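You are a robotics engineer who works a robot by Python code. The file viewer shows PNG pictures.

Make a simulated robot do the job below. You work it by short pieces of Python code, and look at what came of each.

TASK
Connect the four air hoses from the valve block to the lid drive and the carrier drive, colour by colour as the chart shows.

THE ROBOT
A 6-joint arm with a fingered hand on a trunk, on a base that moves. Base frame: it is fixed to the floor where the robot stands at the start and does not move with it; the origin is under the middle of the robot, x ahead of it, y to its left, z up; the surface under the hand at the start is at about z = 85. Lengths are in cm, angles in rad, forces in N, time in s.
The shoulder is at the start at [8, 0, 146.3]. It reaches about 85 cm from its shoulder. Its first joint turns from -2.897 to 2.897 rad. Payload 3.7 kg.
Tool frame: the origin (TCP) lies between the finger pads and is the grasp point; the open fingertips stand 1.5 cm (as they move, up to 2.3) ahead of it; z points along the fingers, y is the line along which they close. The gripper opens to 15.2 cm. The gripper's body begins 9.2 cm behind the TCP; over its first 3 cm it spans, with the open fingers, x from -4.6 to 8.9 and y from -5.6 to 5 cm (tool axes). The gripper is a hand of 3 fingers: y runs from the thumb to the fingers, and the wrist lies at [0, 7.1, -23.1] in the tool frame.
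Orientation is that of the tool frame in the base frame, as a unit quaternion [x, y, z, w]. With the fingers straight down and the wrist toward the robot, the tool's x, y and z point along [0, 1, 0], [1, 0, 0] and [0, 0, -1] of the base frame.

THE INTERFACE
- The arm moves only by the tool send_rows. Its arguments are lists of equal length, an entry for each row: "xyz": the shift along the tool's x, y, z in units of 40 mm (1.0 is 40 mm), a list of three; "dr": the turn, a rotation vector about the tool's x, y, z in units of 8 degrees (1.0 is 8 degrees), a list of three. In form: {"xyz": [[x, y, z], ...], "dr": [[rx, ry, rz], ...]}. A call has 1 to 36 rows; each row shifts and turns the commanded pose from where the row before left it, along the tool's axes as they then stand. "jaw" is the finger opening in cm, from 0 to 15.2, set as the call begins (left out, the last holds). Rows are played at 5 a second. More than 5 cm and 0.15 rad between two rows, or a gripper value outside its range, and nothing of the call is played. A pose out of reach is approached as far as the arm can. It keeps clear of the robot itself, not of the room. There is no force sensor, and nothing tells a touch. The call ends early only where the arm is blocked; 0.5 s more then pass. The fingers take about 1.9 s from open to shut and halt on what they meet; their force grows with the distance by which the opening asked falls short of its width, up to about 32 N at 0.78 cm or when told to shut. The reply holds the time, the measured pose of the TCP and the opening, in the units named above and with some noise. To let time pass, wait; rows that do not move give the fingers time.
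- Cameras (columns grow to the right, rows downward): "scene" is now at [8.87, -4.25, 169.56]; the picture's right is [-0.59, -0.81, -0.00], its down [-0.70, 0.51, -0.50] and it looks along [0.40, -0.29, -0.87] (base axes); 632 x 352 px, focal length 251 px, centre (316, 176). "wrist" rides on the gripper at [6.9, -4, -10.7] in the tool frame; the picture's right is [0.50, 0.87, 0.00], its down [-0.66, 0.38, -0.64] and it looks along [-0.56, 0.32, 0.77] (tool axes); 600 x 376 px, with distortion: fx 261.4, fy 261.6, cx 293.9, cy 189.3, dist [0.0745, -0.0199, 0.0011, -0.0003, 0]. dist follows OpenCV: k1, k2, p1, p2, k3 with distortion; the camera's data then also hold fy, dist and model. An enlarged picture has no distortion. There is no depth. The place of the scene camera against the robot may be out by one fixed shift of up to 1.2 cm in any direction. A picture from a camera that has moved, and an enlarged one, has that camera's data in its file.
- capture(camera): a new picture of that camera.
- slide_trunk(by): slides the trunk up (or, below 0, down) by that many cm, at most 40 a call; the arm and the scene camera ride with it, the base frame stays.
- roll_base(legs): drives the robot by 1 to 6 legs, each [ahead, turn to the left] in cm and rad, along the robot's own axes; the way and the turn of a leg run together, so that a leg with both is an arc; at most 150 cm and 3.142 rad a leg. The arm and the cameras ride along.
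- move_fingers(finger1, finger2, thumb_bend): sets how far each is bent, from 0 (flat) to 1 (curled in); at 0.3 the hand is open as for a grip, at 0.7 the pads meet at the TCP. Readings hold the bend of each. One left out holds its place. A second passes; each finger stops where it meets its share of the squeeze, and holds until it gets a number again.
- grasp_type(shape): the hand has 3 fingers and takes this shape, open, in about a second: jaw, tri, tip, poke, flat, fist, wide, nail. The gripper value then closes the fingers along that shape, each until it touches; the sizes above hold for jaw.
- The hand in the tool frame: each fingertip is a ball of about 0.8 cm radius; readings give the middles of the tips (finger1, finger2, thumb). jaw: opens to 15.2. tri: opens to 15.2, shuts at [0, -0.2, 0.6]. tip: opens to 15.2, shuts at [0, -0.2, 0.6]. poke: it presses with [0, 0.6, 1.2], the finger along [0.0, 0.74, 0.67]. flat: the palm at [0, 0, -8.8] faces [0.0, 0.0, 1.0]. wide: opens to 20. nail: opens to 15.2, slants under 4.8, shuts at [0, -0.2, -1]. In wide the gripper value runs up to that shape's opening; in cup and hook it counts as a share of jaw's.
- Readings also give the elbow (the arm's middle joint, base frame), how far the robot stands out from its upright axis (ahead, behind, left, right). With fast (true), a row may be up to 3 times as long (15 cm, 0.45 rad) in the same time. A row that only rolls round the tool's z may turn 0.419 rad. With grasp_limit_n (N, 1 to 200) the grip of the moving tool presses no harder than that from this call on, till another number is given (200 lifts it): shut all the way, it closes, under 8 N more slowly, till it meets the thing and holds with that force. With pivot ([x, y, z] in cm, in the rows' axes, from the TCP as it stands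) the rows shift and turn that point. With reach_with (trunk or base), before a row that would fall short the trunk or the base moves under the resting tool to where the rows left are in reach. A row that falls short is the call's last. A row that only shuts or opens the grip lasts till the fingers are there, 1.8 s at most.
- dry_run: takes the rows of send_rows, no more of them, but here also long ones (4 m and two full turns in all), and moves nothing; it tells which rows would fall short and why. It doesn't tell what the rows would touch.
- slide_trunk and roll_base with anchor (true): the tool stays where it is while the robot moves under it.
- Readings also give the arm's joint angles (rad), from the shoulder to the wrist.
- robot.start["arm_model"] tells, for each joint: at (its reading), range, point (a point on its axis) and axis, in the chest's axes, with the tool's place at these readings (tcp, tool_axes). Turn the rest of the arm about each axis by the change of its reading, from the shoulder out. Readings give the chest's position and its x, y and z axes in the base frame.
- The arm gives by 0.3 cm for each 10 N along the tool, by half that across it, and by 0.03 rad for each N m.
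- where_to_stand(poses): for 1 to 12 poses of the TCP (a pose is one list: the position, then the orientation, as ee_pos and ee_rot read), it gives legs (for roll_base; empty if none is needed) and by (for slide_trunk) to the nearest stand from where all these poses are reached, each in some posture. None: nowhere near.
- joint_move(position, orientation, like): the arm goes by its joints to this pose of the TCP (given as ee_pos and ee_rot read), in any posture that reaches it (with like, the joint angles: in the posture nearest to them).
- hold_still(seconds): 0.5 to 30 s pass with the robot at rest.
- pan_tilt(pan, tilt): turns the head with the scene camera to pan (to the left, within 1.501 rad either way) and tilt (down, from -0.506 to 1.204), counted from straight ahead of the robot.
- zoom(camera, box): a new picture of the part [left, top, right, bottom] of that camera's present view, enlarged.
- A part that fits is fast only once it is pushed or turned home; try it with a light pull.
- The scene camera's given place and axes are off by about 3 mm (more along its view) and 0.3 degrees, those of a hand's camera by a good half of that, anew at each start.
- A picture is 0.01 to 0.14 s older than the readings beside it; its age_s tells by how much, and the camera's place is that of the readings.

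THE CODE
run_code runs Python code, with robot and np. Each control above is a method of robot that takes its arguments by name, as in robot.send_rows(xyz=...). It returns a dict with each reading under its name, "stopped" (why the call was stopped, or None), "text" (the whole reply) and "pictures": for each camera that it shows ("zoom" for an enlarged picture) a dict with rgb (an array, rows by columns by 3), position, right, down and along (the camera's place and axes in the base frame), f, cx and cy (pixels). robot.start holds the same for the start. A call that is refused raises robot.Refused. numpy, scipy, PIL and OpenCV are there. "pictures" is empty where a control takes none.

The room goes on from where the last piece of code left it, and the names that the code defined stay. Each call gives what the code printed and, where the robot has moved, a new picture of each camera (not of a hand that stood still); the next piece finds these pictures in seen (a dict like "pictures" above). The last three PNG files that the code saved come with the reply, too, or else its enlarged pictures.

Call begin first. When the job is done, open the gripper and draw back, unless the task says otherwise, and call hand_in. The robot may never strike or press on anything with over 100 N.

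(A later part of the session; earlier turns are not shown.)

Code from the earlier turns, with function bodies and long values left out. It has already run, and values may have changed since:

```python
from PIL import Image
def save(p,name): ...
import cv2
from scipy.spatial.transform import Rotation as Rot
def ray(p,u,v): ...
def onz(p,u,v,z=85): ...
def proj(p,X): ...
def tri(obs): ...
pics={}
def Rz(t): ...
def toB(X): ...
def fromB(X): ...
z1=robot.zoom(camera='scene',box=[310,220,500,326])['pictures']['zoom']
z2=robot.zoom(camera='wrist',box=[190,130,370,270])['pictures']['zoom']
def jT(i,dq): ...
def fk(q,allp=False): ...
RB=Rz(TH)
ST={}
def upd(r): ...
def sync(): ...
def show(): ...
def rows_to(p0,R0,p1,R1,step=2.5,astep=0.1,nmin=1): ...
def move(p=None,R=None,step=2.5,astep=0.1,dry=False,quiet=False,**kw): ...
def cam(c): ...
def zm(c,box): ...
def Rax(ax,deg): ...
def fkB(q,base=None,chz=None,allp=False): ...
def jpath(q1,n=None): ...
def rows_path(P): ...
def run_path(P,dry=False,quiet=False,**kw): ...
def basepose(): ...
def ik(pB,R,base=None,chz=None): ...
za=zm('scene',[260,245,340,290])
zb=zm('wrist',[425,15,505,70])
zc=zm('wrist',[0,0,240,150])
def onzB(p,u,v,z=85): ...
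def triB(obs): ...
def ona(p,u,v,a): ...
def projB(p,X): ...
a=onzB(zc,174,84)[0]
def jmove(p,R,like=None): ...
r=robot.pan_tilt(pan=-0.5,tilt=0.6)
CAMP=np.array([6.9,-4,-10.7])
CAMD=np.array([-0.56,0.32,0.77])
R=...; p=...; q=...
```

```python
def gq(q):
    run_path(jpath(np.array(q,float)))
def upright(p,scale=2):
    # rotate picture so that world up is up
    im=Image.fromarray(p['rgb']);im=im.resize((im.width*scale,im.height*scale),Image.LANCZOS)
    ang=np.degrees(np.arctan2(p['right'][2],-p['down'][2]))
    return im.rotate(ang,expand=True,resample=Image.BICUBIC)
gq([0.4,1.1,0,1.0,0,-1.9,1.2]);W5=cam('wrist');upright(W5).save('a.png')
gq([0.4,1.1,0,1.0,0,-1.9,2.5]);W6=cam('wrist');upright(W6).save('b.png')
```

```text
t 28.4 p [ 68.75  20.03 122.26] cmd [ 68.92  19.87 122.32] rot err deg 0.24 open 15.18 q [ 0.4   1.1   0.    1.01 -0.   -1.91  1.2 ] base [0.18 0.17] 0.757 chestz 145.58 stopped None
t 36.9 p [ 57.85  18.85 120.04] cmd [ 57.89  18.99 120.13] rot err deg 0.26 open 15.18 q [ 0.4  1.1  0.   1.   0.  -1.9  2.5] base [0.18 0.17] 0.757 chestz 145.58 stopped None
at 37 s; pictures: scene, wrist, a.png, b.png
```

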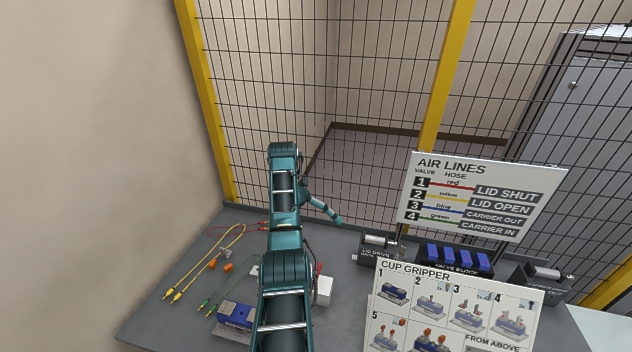

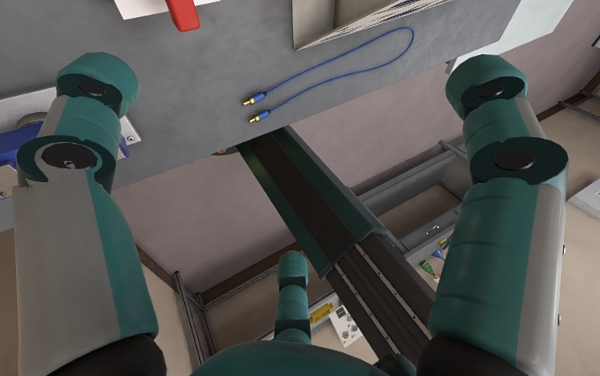

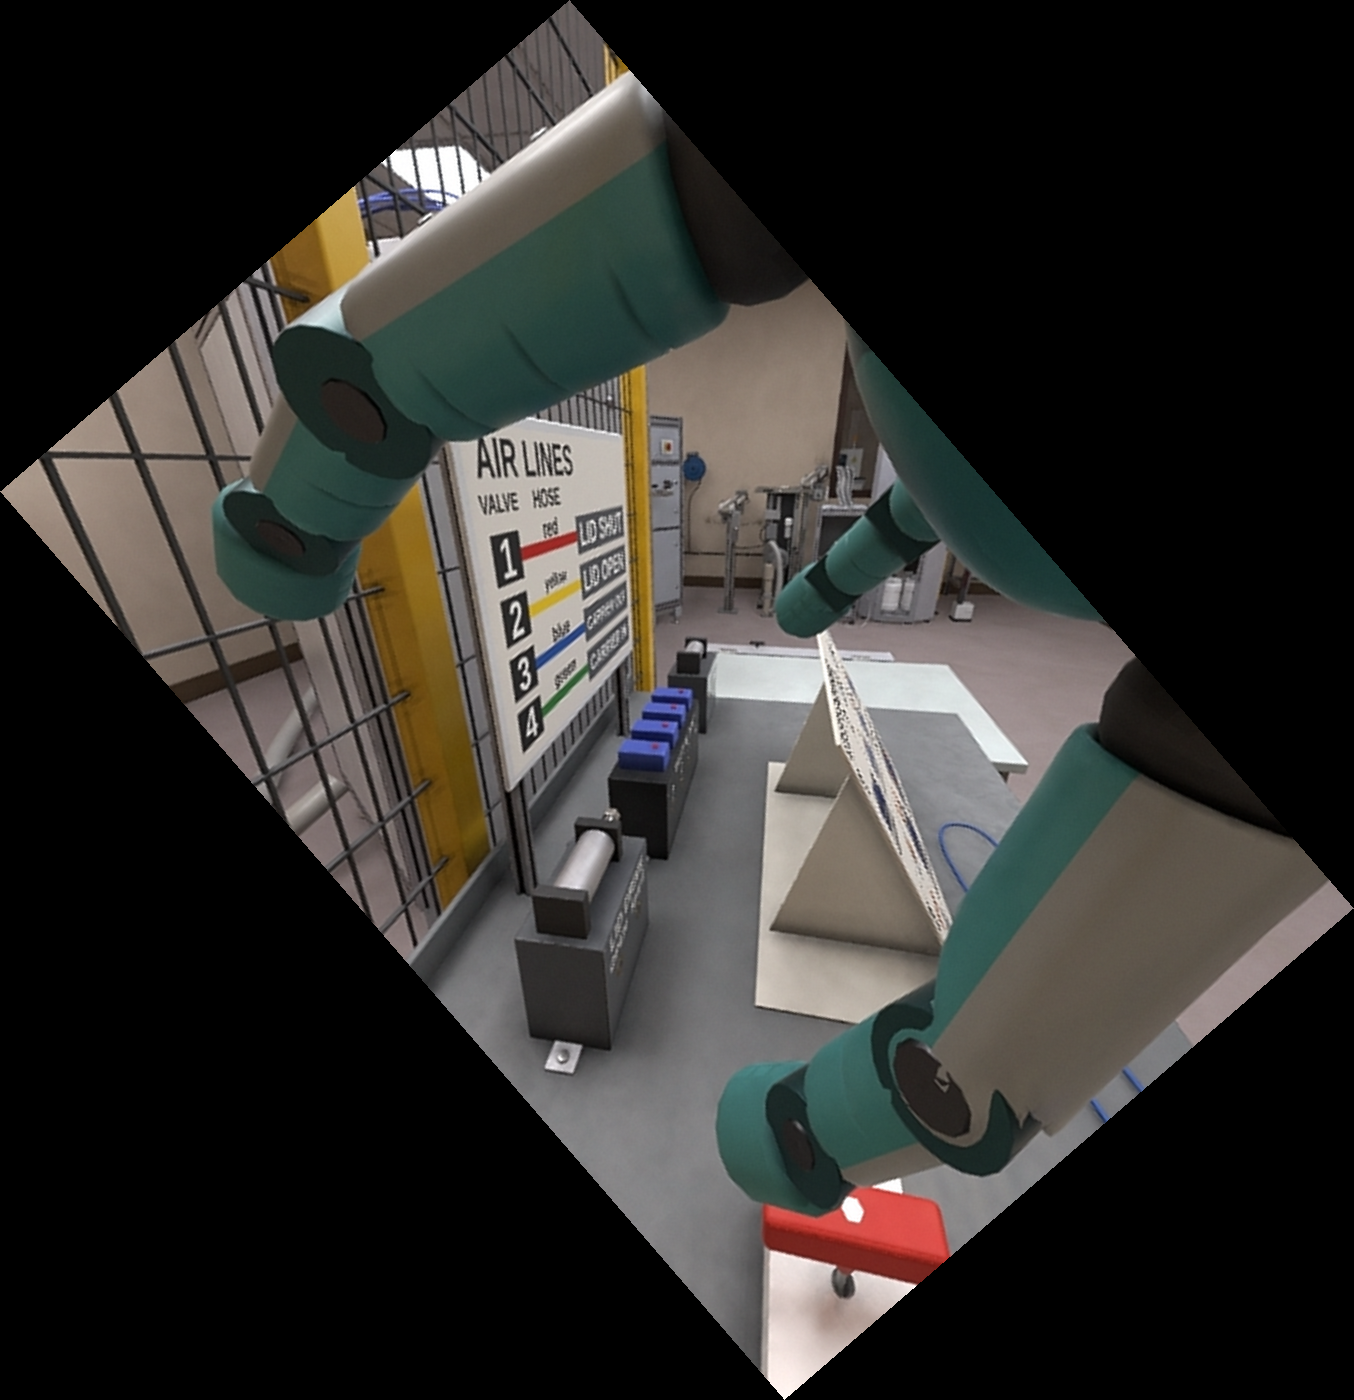

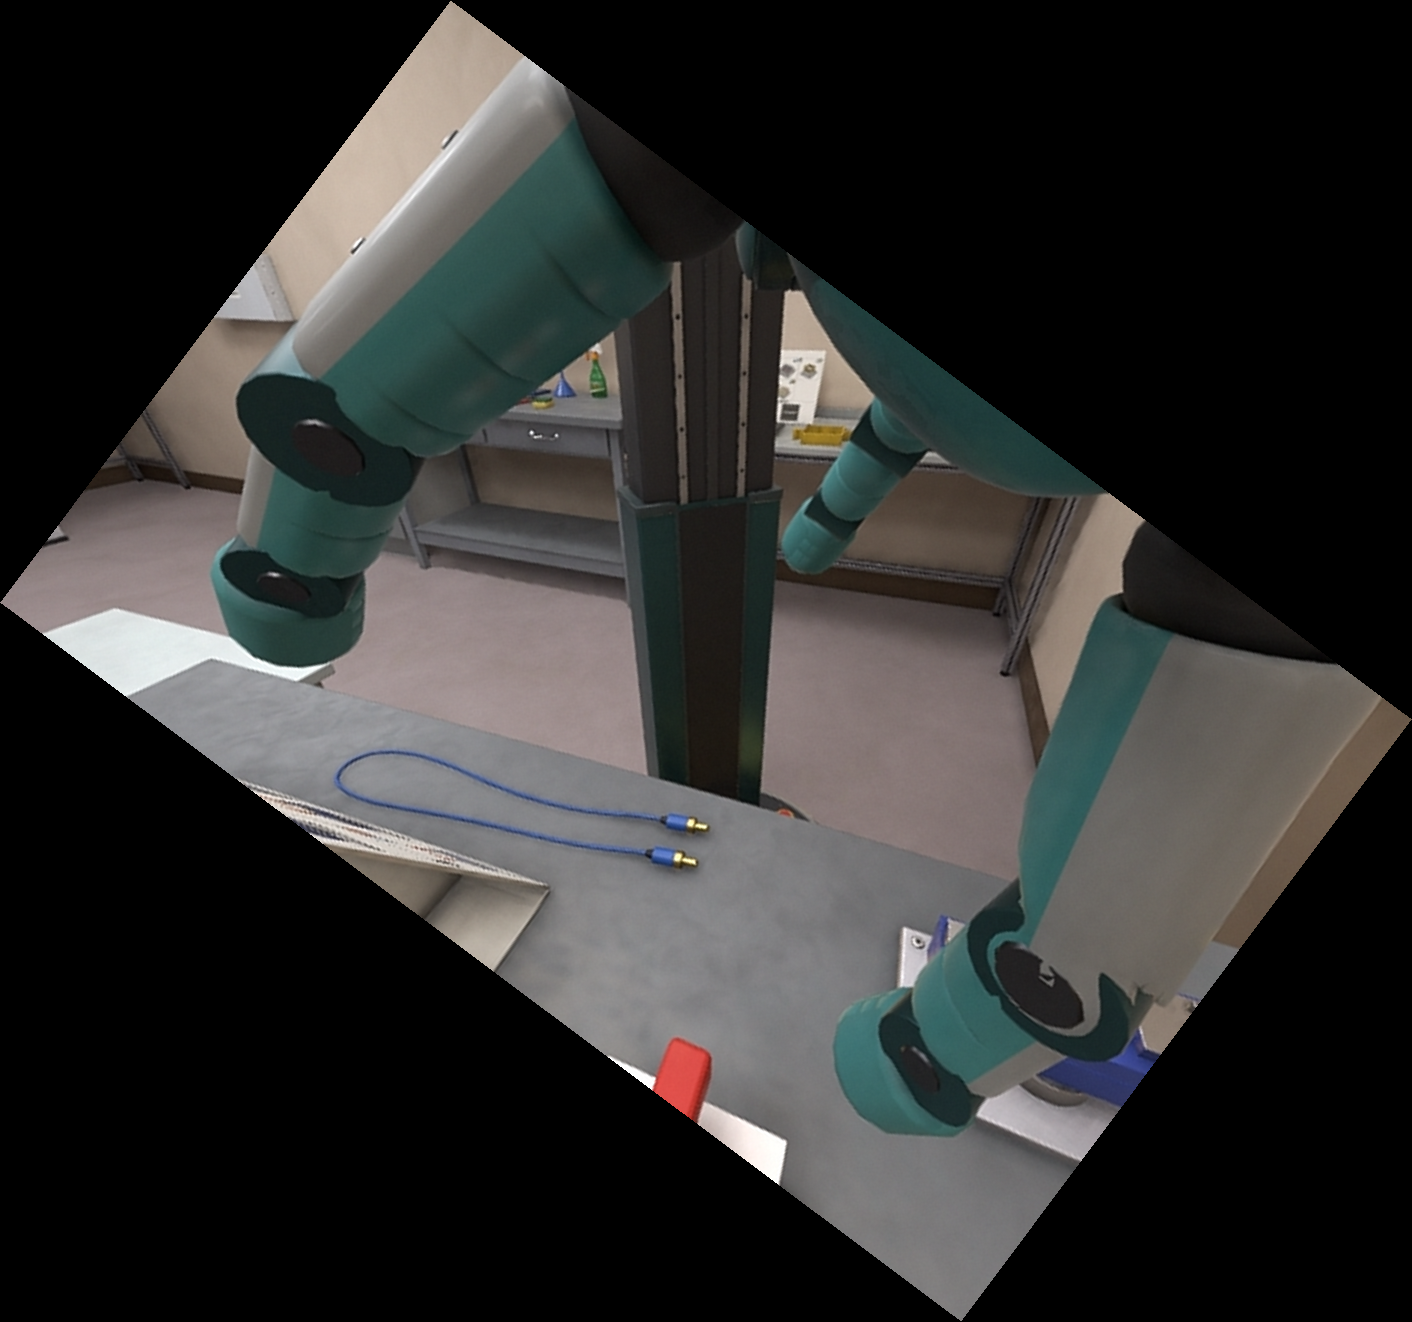

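```python
for q in ([0.3,1.0,0,1.3,-1.5,-1.6,2.5],[0.3,1.0,0,1.3,1.5,-1.6,2.5]):
    p,R,pts=fkB(np.array(q),allp=True);print(p,R[:,2],pts[2],pts[4])
gq([0.3,1.0,0,1.3,-1.5,-1.6,2.5])
r=robot.pan_tilt(pan=-0.65,tilt=0.5)
upd(robot.send_rows(xyz=[[0,0,0]],dr=[[0,0,0]],jaw=1.5));print(ST['r']['text'])
def zat(c,X,half,pic=None):
    p=pic or cam(c);u,v=projB(p,X);H,Wd=p['rgb'].shape[:2];hh=half*H/Wd
    u=np.clip(u,half,Wd-half);v=np.clip(v,hh,H-hh)
    return zm(c,[u-half,v-hh,u+half,v+hh])
h1=zat('scene',ST['p']-ST['R'][:,2]*7,75);save(h1,'a.png')
```

```text
[ 54.69   5.01 142.5 ] [-0.21 -0.97 -0.11] [ 33.11  19.22 130.1 ] [ 52.68  28.92 144.92]
[ 41.93  47.63 134.11] [-0.42  0.6  -0.68] [ 33.11  19.22 130.1 ] [ 52.68  28.94 144.92]
t 46.5 p [ 54.68   4.73 142.39] cmd [ 54.9    4.93 142.49] rot err deg 0.34 open 15.18 q [ 0.3   1.    0.    1.31 -1.49 -1.6   2.49] base [0.18 0.17] 0.757 chestz 145.58 stopped None
t: 50.7
ee_pos: [42.9, -34.26, 142.38]
ee_rot: [-0.214, 0.716, -0.2, -0.633]
opening: 1.54
shape: jaw
bend: [0.68, 0.67, 0.66]
fingertips: [[1.26, 0.63, 0.45], [-1.22, 0.68, 0.52], [0.01, -1.53, 0.5]]
joint angles: [0.302, 1.0, 0.0, 1.309, -1.494, -1.604, 2.492]
elbow: [37.09, -8.95, 130.16]
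joints allow a turn about the tool's z of: [0.349, -0.698]
trunk travel left (down, up): [-81.6, 2.4]
robot x, y, heading: [0.25, 0.0, -0.003]
stands out: [63.9, 26.8, 30.4, 37.6]
chest position: [0.01, 0.15, 145.58]
chest axes: [[1.0, 0.0, -0.0001], [0.0, 1.0, 0.0001], [0.0001, -0.0001, 1.0]]
head pan, tilt: [-0.649, 0.501]
at 51 s; pictures: scene, wrist, a.png
```

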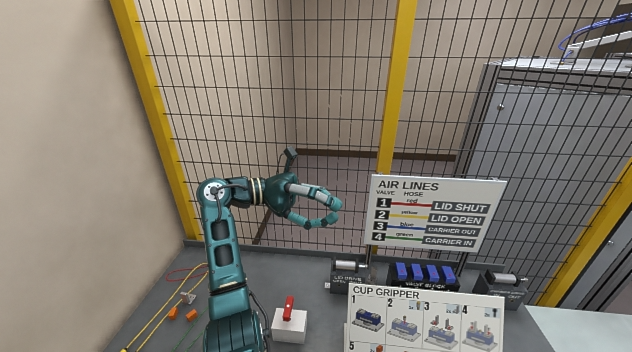

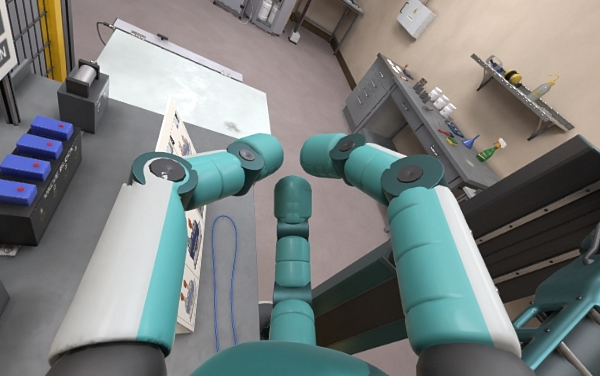

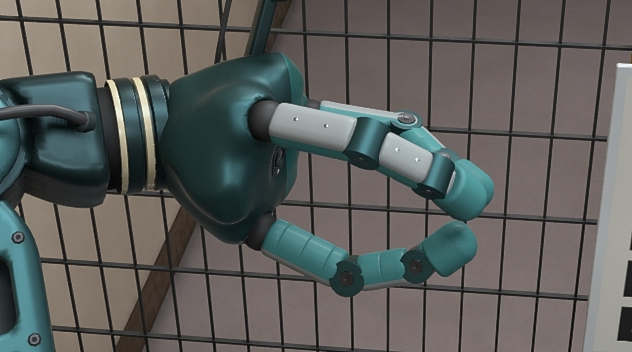

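```python
print(ST['R'])
FB={}
ims=[]
for b in (0.0,0.15,0.3,0.45,0.55,0.62,0.7,0.78,0.86,1.0):
    r=upd(robot.move_fingers(finger1=0.3,finger2=b,thumb_bend=0.3))
    r=upd(robot.hold_still(seconds=0.5))
    FB[b]=r['fingertips'];print(b,r['bend'],r['fingertips'][1],round(np.hypot(*r['fingertips'][1][:2]),2))
    if b in (0.0,0.3,0.62,0.78,0.86,1.0):
        h=zat('scene',ST['p']-ST['R'][:,2]*5,70);ims.append(h['rgb']);pics['f%g'%b]=h
Image.fromarray(np.vstack([np.hstack(ims[0:2]),np.hstack(ims[2:4]),np.hstack(ims[4:6])])).save('a.png')
```

```text
[[-0.04 -0.98 -0.21]
 [-0.11  0.21 -0.97]
 [ 0.99 -0.02 -0.12]]
0.0 [0.3, 0.0, 0.17] [-9.88, 5.73, -1.15] 11.42
0.15 [0.3, 0.15, 0.23] [-8.85, 5.11, -0.26] 10.22
0.3 [0.3, 0.3, 0.24] [-7.32, 4.21, 0.63] 8.44
0.45 [0.3, 0.45, 0.32] [-4.76, 2.86, 0.64] 5.55
0.55 [0.3, 0.55, 0.32] [-3.18, 1.86, 0.61] 3.68
0.62 [0.3, 0.62, 0.31] [-1.96, 1.28, 0.64] 2.34
0.7 [0.3, 0.7, 0.31] [-0.75, 0.33, 0.64] 0.82
0.78 [0.3, 0.78, 0.31] [0.53, -0.3, -0.52] 0.61
0.86 [0.3, 0.86, 0.31] [1.27, -0.8, -1.92] 1.5
1.0 [0.3, 1.0, 0.32] [1.93, -1.05, -4.75] 2.2
at 66 s; pictures: scene, wrist, a.png
```

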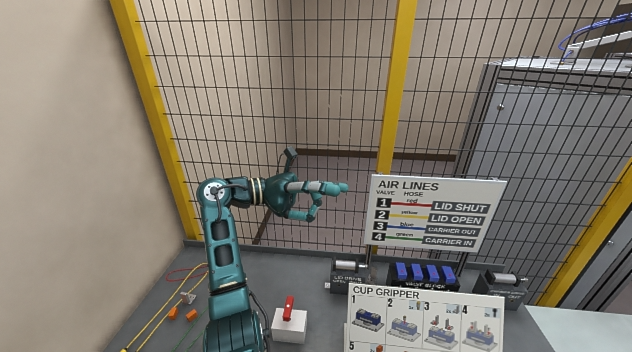

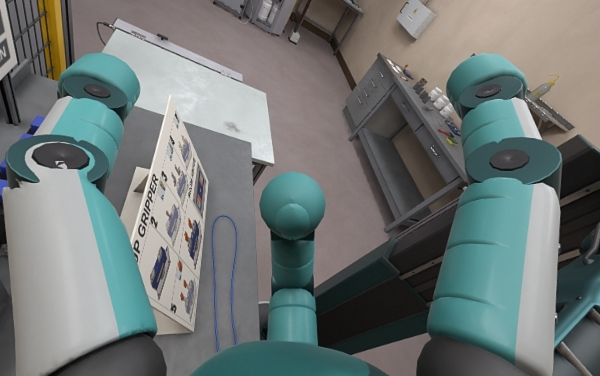

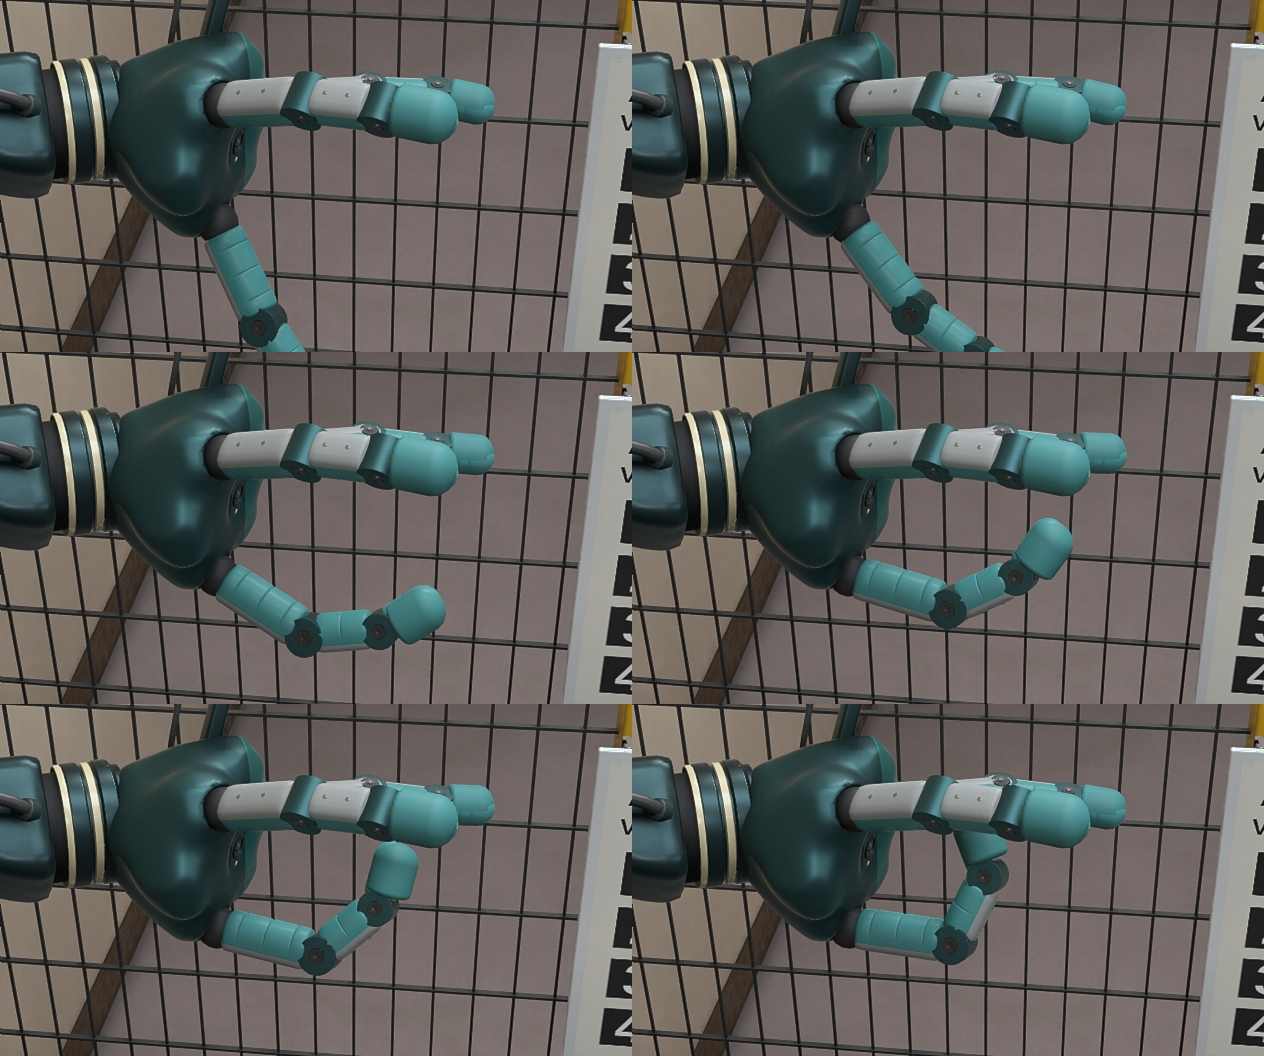

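```python
ims=[]
def jaw(w,n=1,**kw):
    return upd(robot.send_rows(xyz=[[0,0,0]]*n,dr=[[0,0,0]]*n,jaw=w,**kw))
for sh in ('tip','tri','nail'):
    r=upd(robot.grasp_type(shape=sh))
    for w in (4.5,3,1.5,0.5):
        r=jaw(w);print(sh,w,r['opening'],r['bend'],r['fingertips'])
        if w in (3,1.5):
            h=zat('scene',ST['p']-ST['R'][:,2]*4,53);ims.append(h['rgb']);pics['%s%g'%(sh,w)]=h
Image.fromarray(np.vstack([np.hstack(ims[0:2]),np.hstack(ims[2:4]),np.hstack(ims[4:6])])).save('a.png')
```

```text
tip 4.5 4.42 [0.6, 0.6, 0.58] [[2.51, 1.4, 0.49], [-2.51, 1.44, 0.5], [-0.05, -3.07, 0.6]]
tip 3 2.95 [0.63, 0.63, 0.62] [[2.0, 1.11, 0.55], [-1.94, 1.15, 0.62], [0.02, -2.47, 0.61]]
tip 1.5 1.54 [0.67, 0.67, 0.66] [[1.36, 0.76, 0.66], [-1.32, 0.7, 0.56], [0.03, -1.47, 0.6]]
tip 0.5 0.66 [0.71, 0.71, 0.69] [[0.56, 0.34, 0.4], [-0.55, 0.32, 0.39], [0.0, -0.72, 0.34]]
tri 4.5 4.41 [0.59, 0.59, 0.58] [[2.67, 1.57, 0.61], [-2.61, 1.53, 0.61], [-0.05, -3.05, 0.56]]
tri 3 2.95 [0.63, 0.63, 0.62] [[1.91, 1.08, 0.59], [-1.91, 1.17, 0.57], [-0.01, -2.31, 0.63]]
tri 1.5 1.59 [0.67, 0.67, 0.65] [[1.19, 0.69, 0.55], [-1.16, 0.65, 0.45], [-0.04, -1.52, 0.66]]
tri 0.5 0.78 [0.71, 0.71, 0.68] [[0.54, 0.25, 0.45], [-0.6, 0.24, 0.4], [0.04, -0.79, 0.4]]
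nail 4.5 4.67 [0.64, 0.63, 0.49] [[2.57, 1.48, -1.02], [-2.48, 1.55, -0.97], [-0.06, -3.04, -0.97]]
nail 3 2.8 [0.69, 0.69, 0.54] [[1.93, 1.1, -0.94], [-1.79, 1.07, -0.96], [0.0, -2.39, -1.05]]
nail 1.5 1.42 [0.73, 0.73, 0.58] [[1.12, 0.6, -1.24], [-1.04, 0.68, -1.16], [-0.06, -1.5, -1.05]]
nail 0.5 0.44 [0.74, 0.74, 0.91] [[0.91, 0.49, -0.95], [-0.89, 0.53, -1.01], [0.03, -0.93, -0.97]]
at 87 s; pictures: scene, wrist, a.png
```

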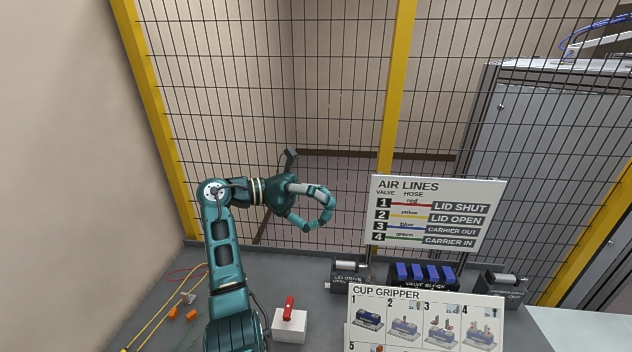

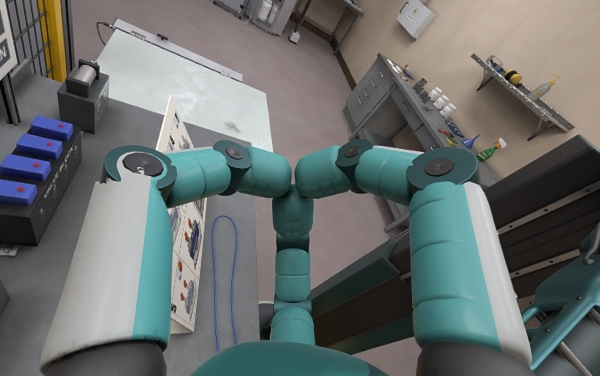

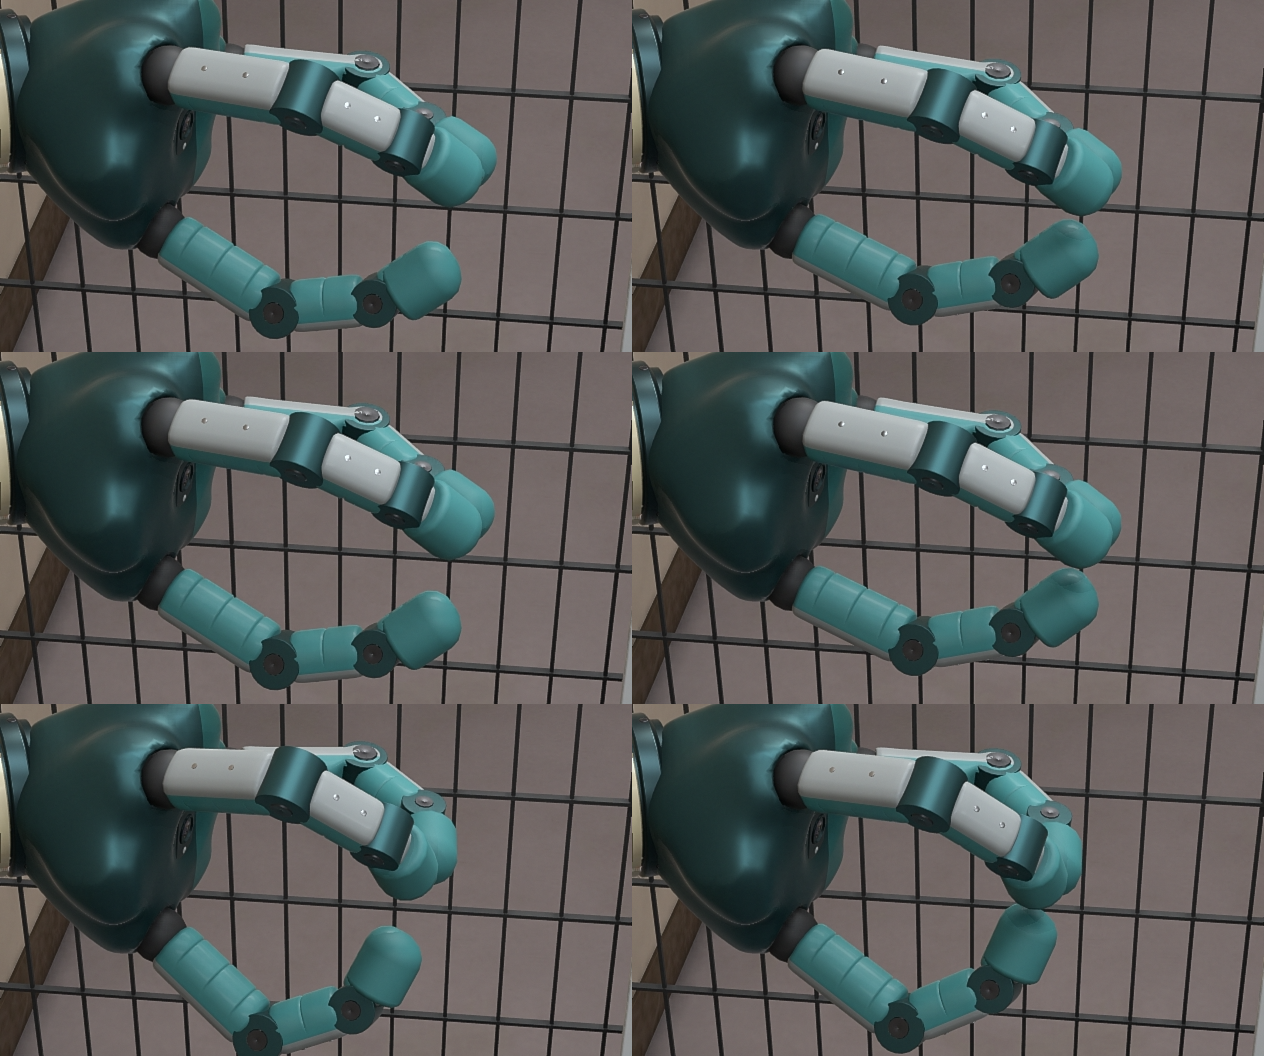

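```python
def toT(X,p=None,R=None):
    p=ST['p'] if p is None else p;R=ST['R'] if R is None else R
    return R.T@(np.array(X)-p)
e_r=np.array([-0.866,0.5,0]);n2=np.array([0.5,0.866,0])
def onplane(pic,u,v,off=0.0,n=n2):
    o,d=ray(pic,u,v);o=toT(toB(o));d=ST['R'].T@toB(d)
    t=(off-o@n)/(d@n);X=o+t*d;return np.array([X@e_r,X[2]])
o,d=ray(pics['tip1.5'],316,176);print(ST['R'].T@toB(d), (ST['R'].T@toB(d))@n2)
h=pics['tip1.5']
for n,uv,off in (('base',(790-632,232),0),('k1',(913-632,301),-1),('k2',(1011-632,284),-1),('tipc',(1074-632,245),0),('tipend',(1090-632,227),0),('tipbottom',(1098-632,252),0)):
    print(n,onplane(h,*uv,off))
h=pics['f1']
for n,uv,off in (('base',(846-632,932-704),0),('k1',(950-632,945-704),-1),('k2',(985-632,877-704),-1)):
    print(n,onplane(h,*uv,off))
h=pics['f0.3']
for n,uv,off in (('base',(853-632,222),0),('k1',(910-632,317),-1)):
    print(n,onplane(h,*uv,off))
r=upd(robot.grasp_type(shape='jaw'))
r=upd(robot.move_fingers(thumb_bend=1.0));r=upd(robot.hold_still(seconds=1));print(r['bend'],r['fingertips'])
r=upd(robot.move_fingers(finger1=0.645,finger2=0.645));r=upd(robot.hold_still(seconds=1));print(r['bend'],r['fingertips'])
h=zat('scene',ST['p']-ST['R'][:,2]*4,53);pics['pinch']=h
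Image.fromarray(h['rgb']).resize((1264,704),Image.LANCZOS).save('a.png')
w=cam('wrist');im=cv2.resize(w['rgb'],None,fx=2,fy=2,interpolation=cv2.INTER_CUBIC)
for phi,c in ((0,(255,0,0)),(20,(255,255,0)),(30,(0,0,255))):
    for s in np.arange(-1.5,3.6,0.5):
        X=np.array([0,0.92,0.6])+s*np.array([0,np.cos(np.radians(phi)),np.sin(np.radians(phi))])
        u,v=projB(w,ST['p']+ST['R']@X)*2;cv2.circle(im,(int(u),int(v)),3,c,-1)
Image.fromarray(im).save('b.png')
```

```text
[-0.62 -0.76 -0.2 ] -0.9671696946402937
base [ 3.63 -9.15]
k1 [ 4.91 -4.29]
k2 [ 3.23 -0.99]
tipc [1.05 0.94]
tipend [0.28 1.32]
tipbottom [1.04 1.81]
base [ 3.83 -9.21]
k1 [ 3.14 -4.32]
k2 [-0.48 -3.52]
base [ 3.45 -8.95]
k1 [ 7.26 -5.28]
[0.3, 0.3, 1.0] [[7.33, 4.14, 0.59], [-7.16, 4.13, 0.68], [0.02, 2.82, -4.26]]
[0.64, 0.63, 1.0] [[1.71, 0.99, 0.49], [-1.74, 0.97, 0.68], [0.0, 2.95, -4.0]]
at 93 s; pictures: scene, wrist, a.png, b.png
```

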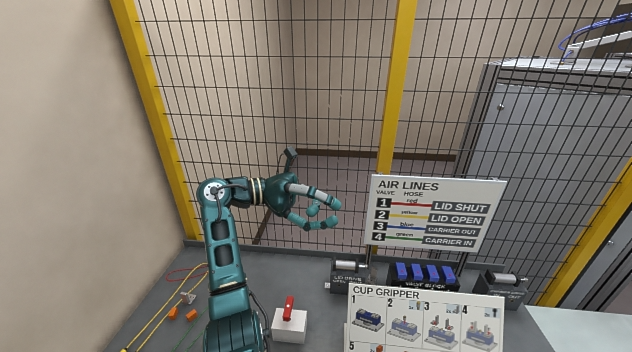

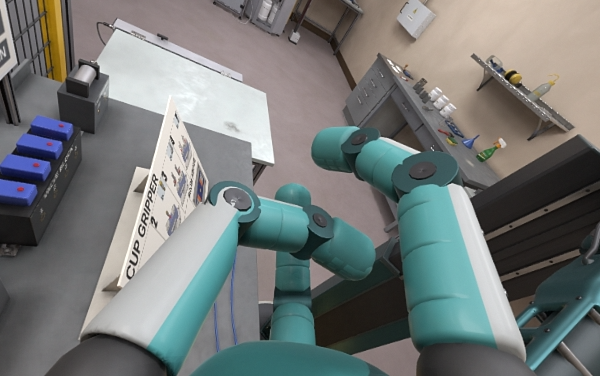

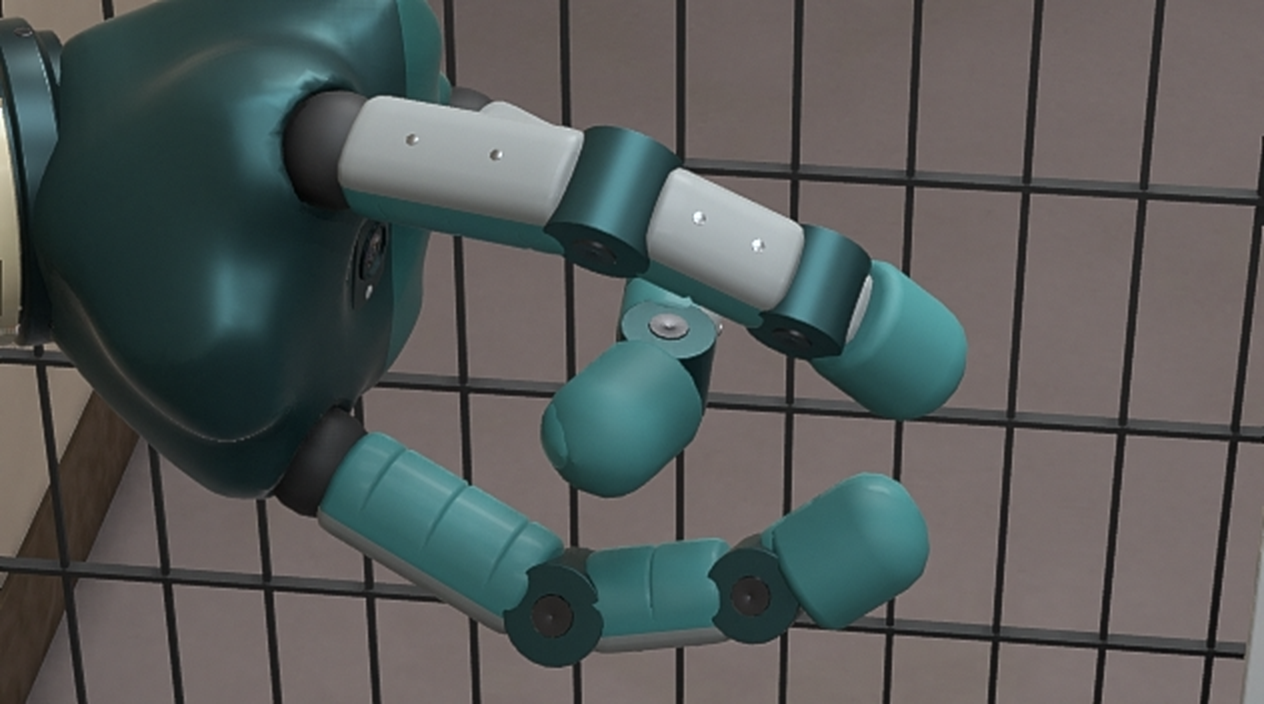

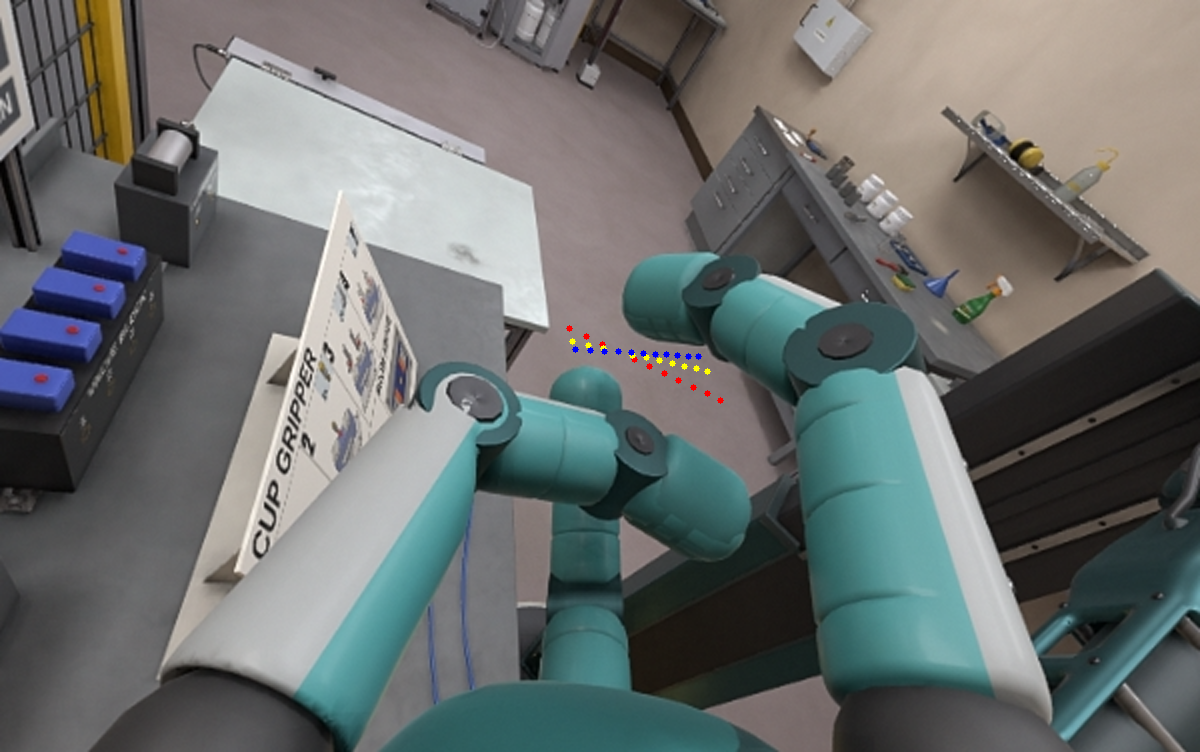

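```python
def roll(legs,**kw):
    r=upd(robot.roll_base(legs=[[float(a),float(b)] for a,b in legs],**kw));sync();show();print('chest',basepose(),'stands out',r['stands out']);return r
r=roll([[0,-0.76]])
r=roll([[-45,0]])
r=robot.pan_tilt(pan=-0.2,tilt=0.95)
S7=cam('scene');Image.fromarray(S7['rgb']).resize((1580,880),Image.LANCZOS).save('a.png')
```

```text
t 95.4 p [ 43.49 -33.95 142.35] cmd [ 43.49 -33.95 142.35] rot err deg 0.0 open 3.79 q [ 0.3   1.    0.    1.3  -1.5  -1.61  2.5 ] base [-0.5  -0.08] 0.009 chestz 145.58 stopped None
chest ((np.float64(-0.11166401384290237), np.float64(0.059423463484486565), np.float64(0.010742606350588435)), np.float64(145.58)) stands out [64.0, 26.8, 30.4, 35.6]
t 98.8 p [ -2.85 -34.13 142.53] cmd [ -2.85 -34.13 142.53] rot err deg 0.0 open 3.78 q [ 0.3   1.    0.    1.3  -1.5  -1.61  2.5 ] base [-46.56  -0.37] 0.014 chestz 145.53 stopped None
chest ((np.float64(-46.25301693305834), np.float64(-0.5721228803484335), np.float64(0.014280949920946195)), np.float64(145.53)) stands out [64.1, 26.8, 30.4, 35.5]
at 100 s; pictures: scene, wrist, a.png
```

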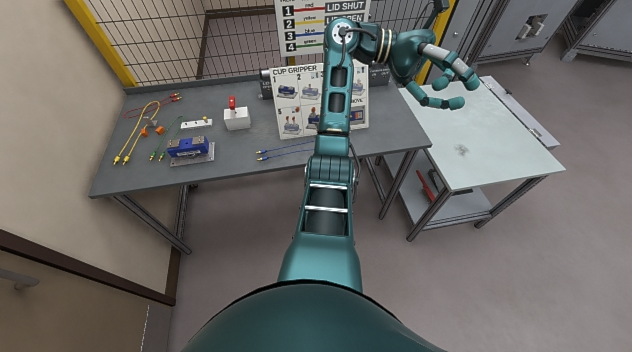

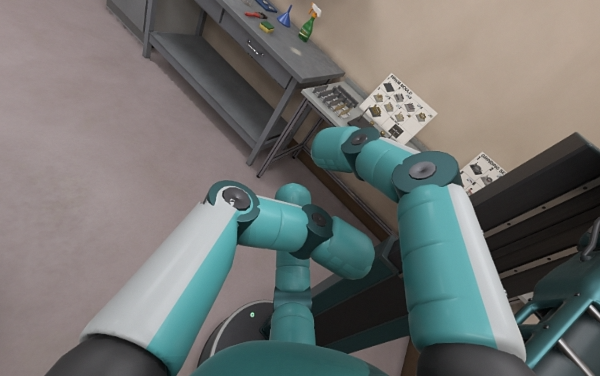

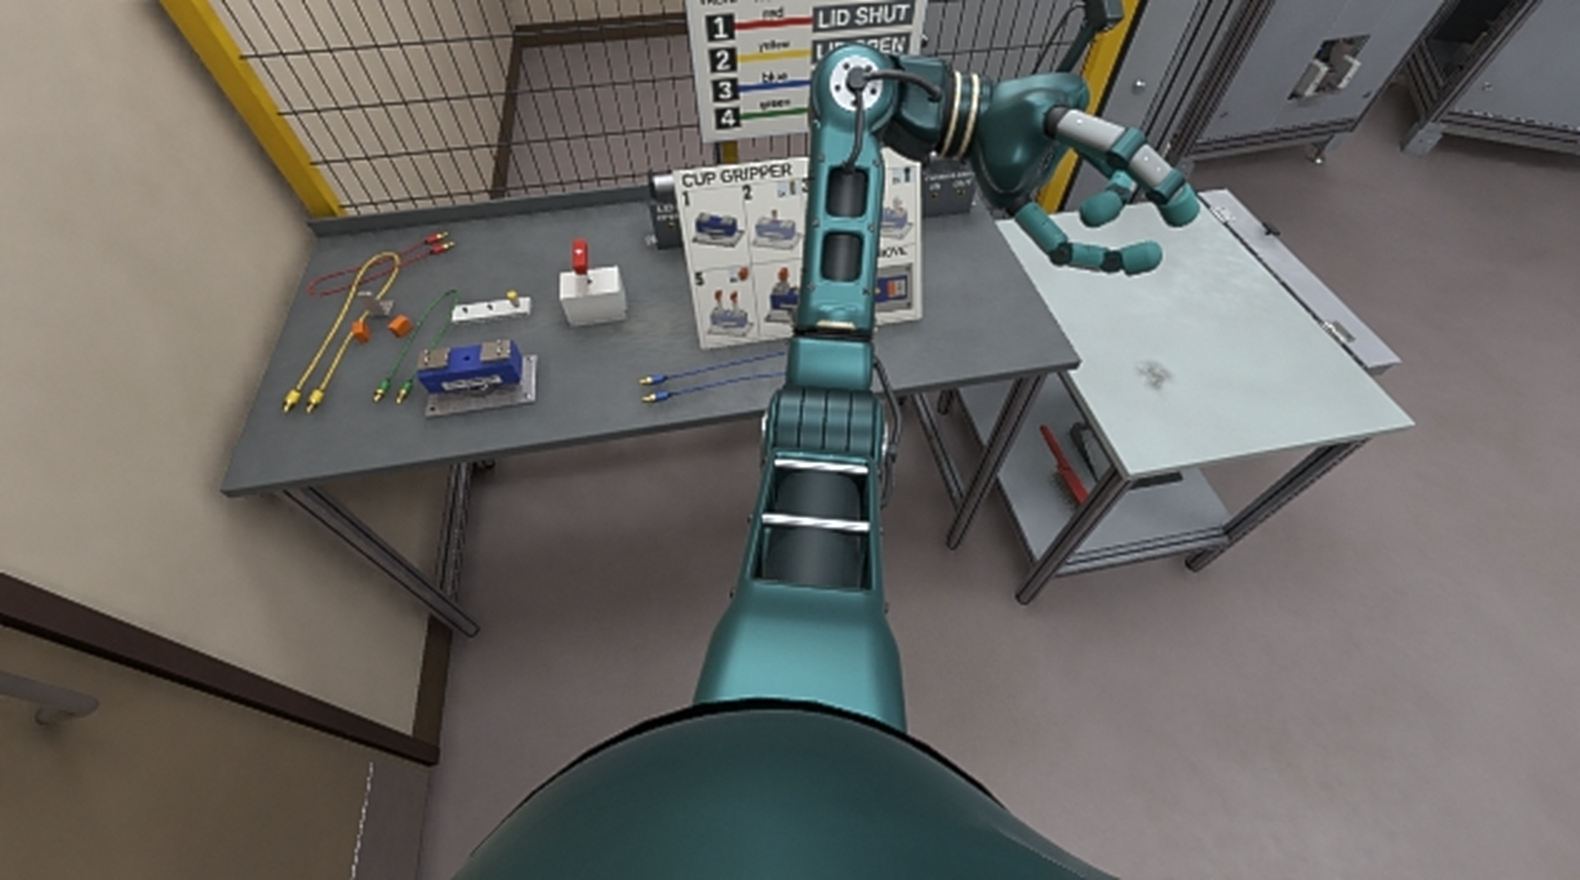

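```python
for n,uv in dict(legL=(474,632),legR=(953,546),sideleg=(1022,600),wall1=(437,762),wall2=(447,620)).items(): print(n,onzB(S7,uv[0]/2.5,uv[1]/2.5,0))
for n,uv in dict(FL=(221,490),FR=(1080,364),sideFL=(1127,474),blue=(641,381)).items(): print(n,onzB(S7,uv[0]/2.5,uv[1]/2.5,85))
upd(robot.grasp_type(shape='jaw'));jaw(15.2)
gq([0.0,0.75,0,0.8,0,-1.9,2.75]);W8=cam('wrist');upright(W8).save('a.png');B8=basepose()
gq([-0.9,0.75,0,0.8,0,-1.9,2.75]);W9=cam('wrist');upright(W9).save('b.png')
```

```text
legL [36.46 72.23  0.  ]
legR [ 36.93 -64.79   0.  ]
sideleg [ 17.44 -78.31   0.  ]
wall1 [ 5.05 77.77  0.  ]
wall2 [41.3 79.9  0. ]
FL [31.08 76.39 85.  ]
FR [ 31.04 -68.09  85.  ]
sideFL [  7.58 -64.85  85.  ]
blue [41.66 10.49 85.  ]
t 111.4 p [ -2.16  -3.62 101.19] cmd [ -2.16  -3.49 101.09] rot err deg 0.28 open 15.09 q [ 0.    0.75  0.    0.78 -0.   -1.87  2.75] base [-46.56  -0.37] 0.014 chestz 146.26 stopped None
t 117.3 p [-13.32  26.02 101.65] cmd [-13.37  26.06 101.75] rot err deg 0.46 open 15.09 q [-0.9   0.76  0.    0.76  0.   -1.89  2.76] base [-46.56  -0.37] 0.014 chestz 146.26 stopped None
at 117 s; pictures: scene, wrist, a.png, b.png
```

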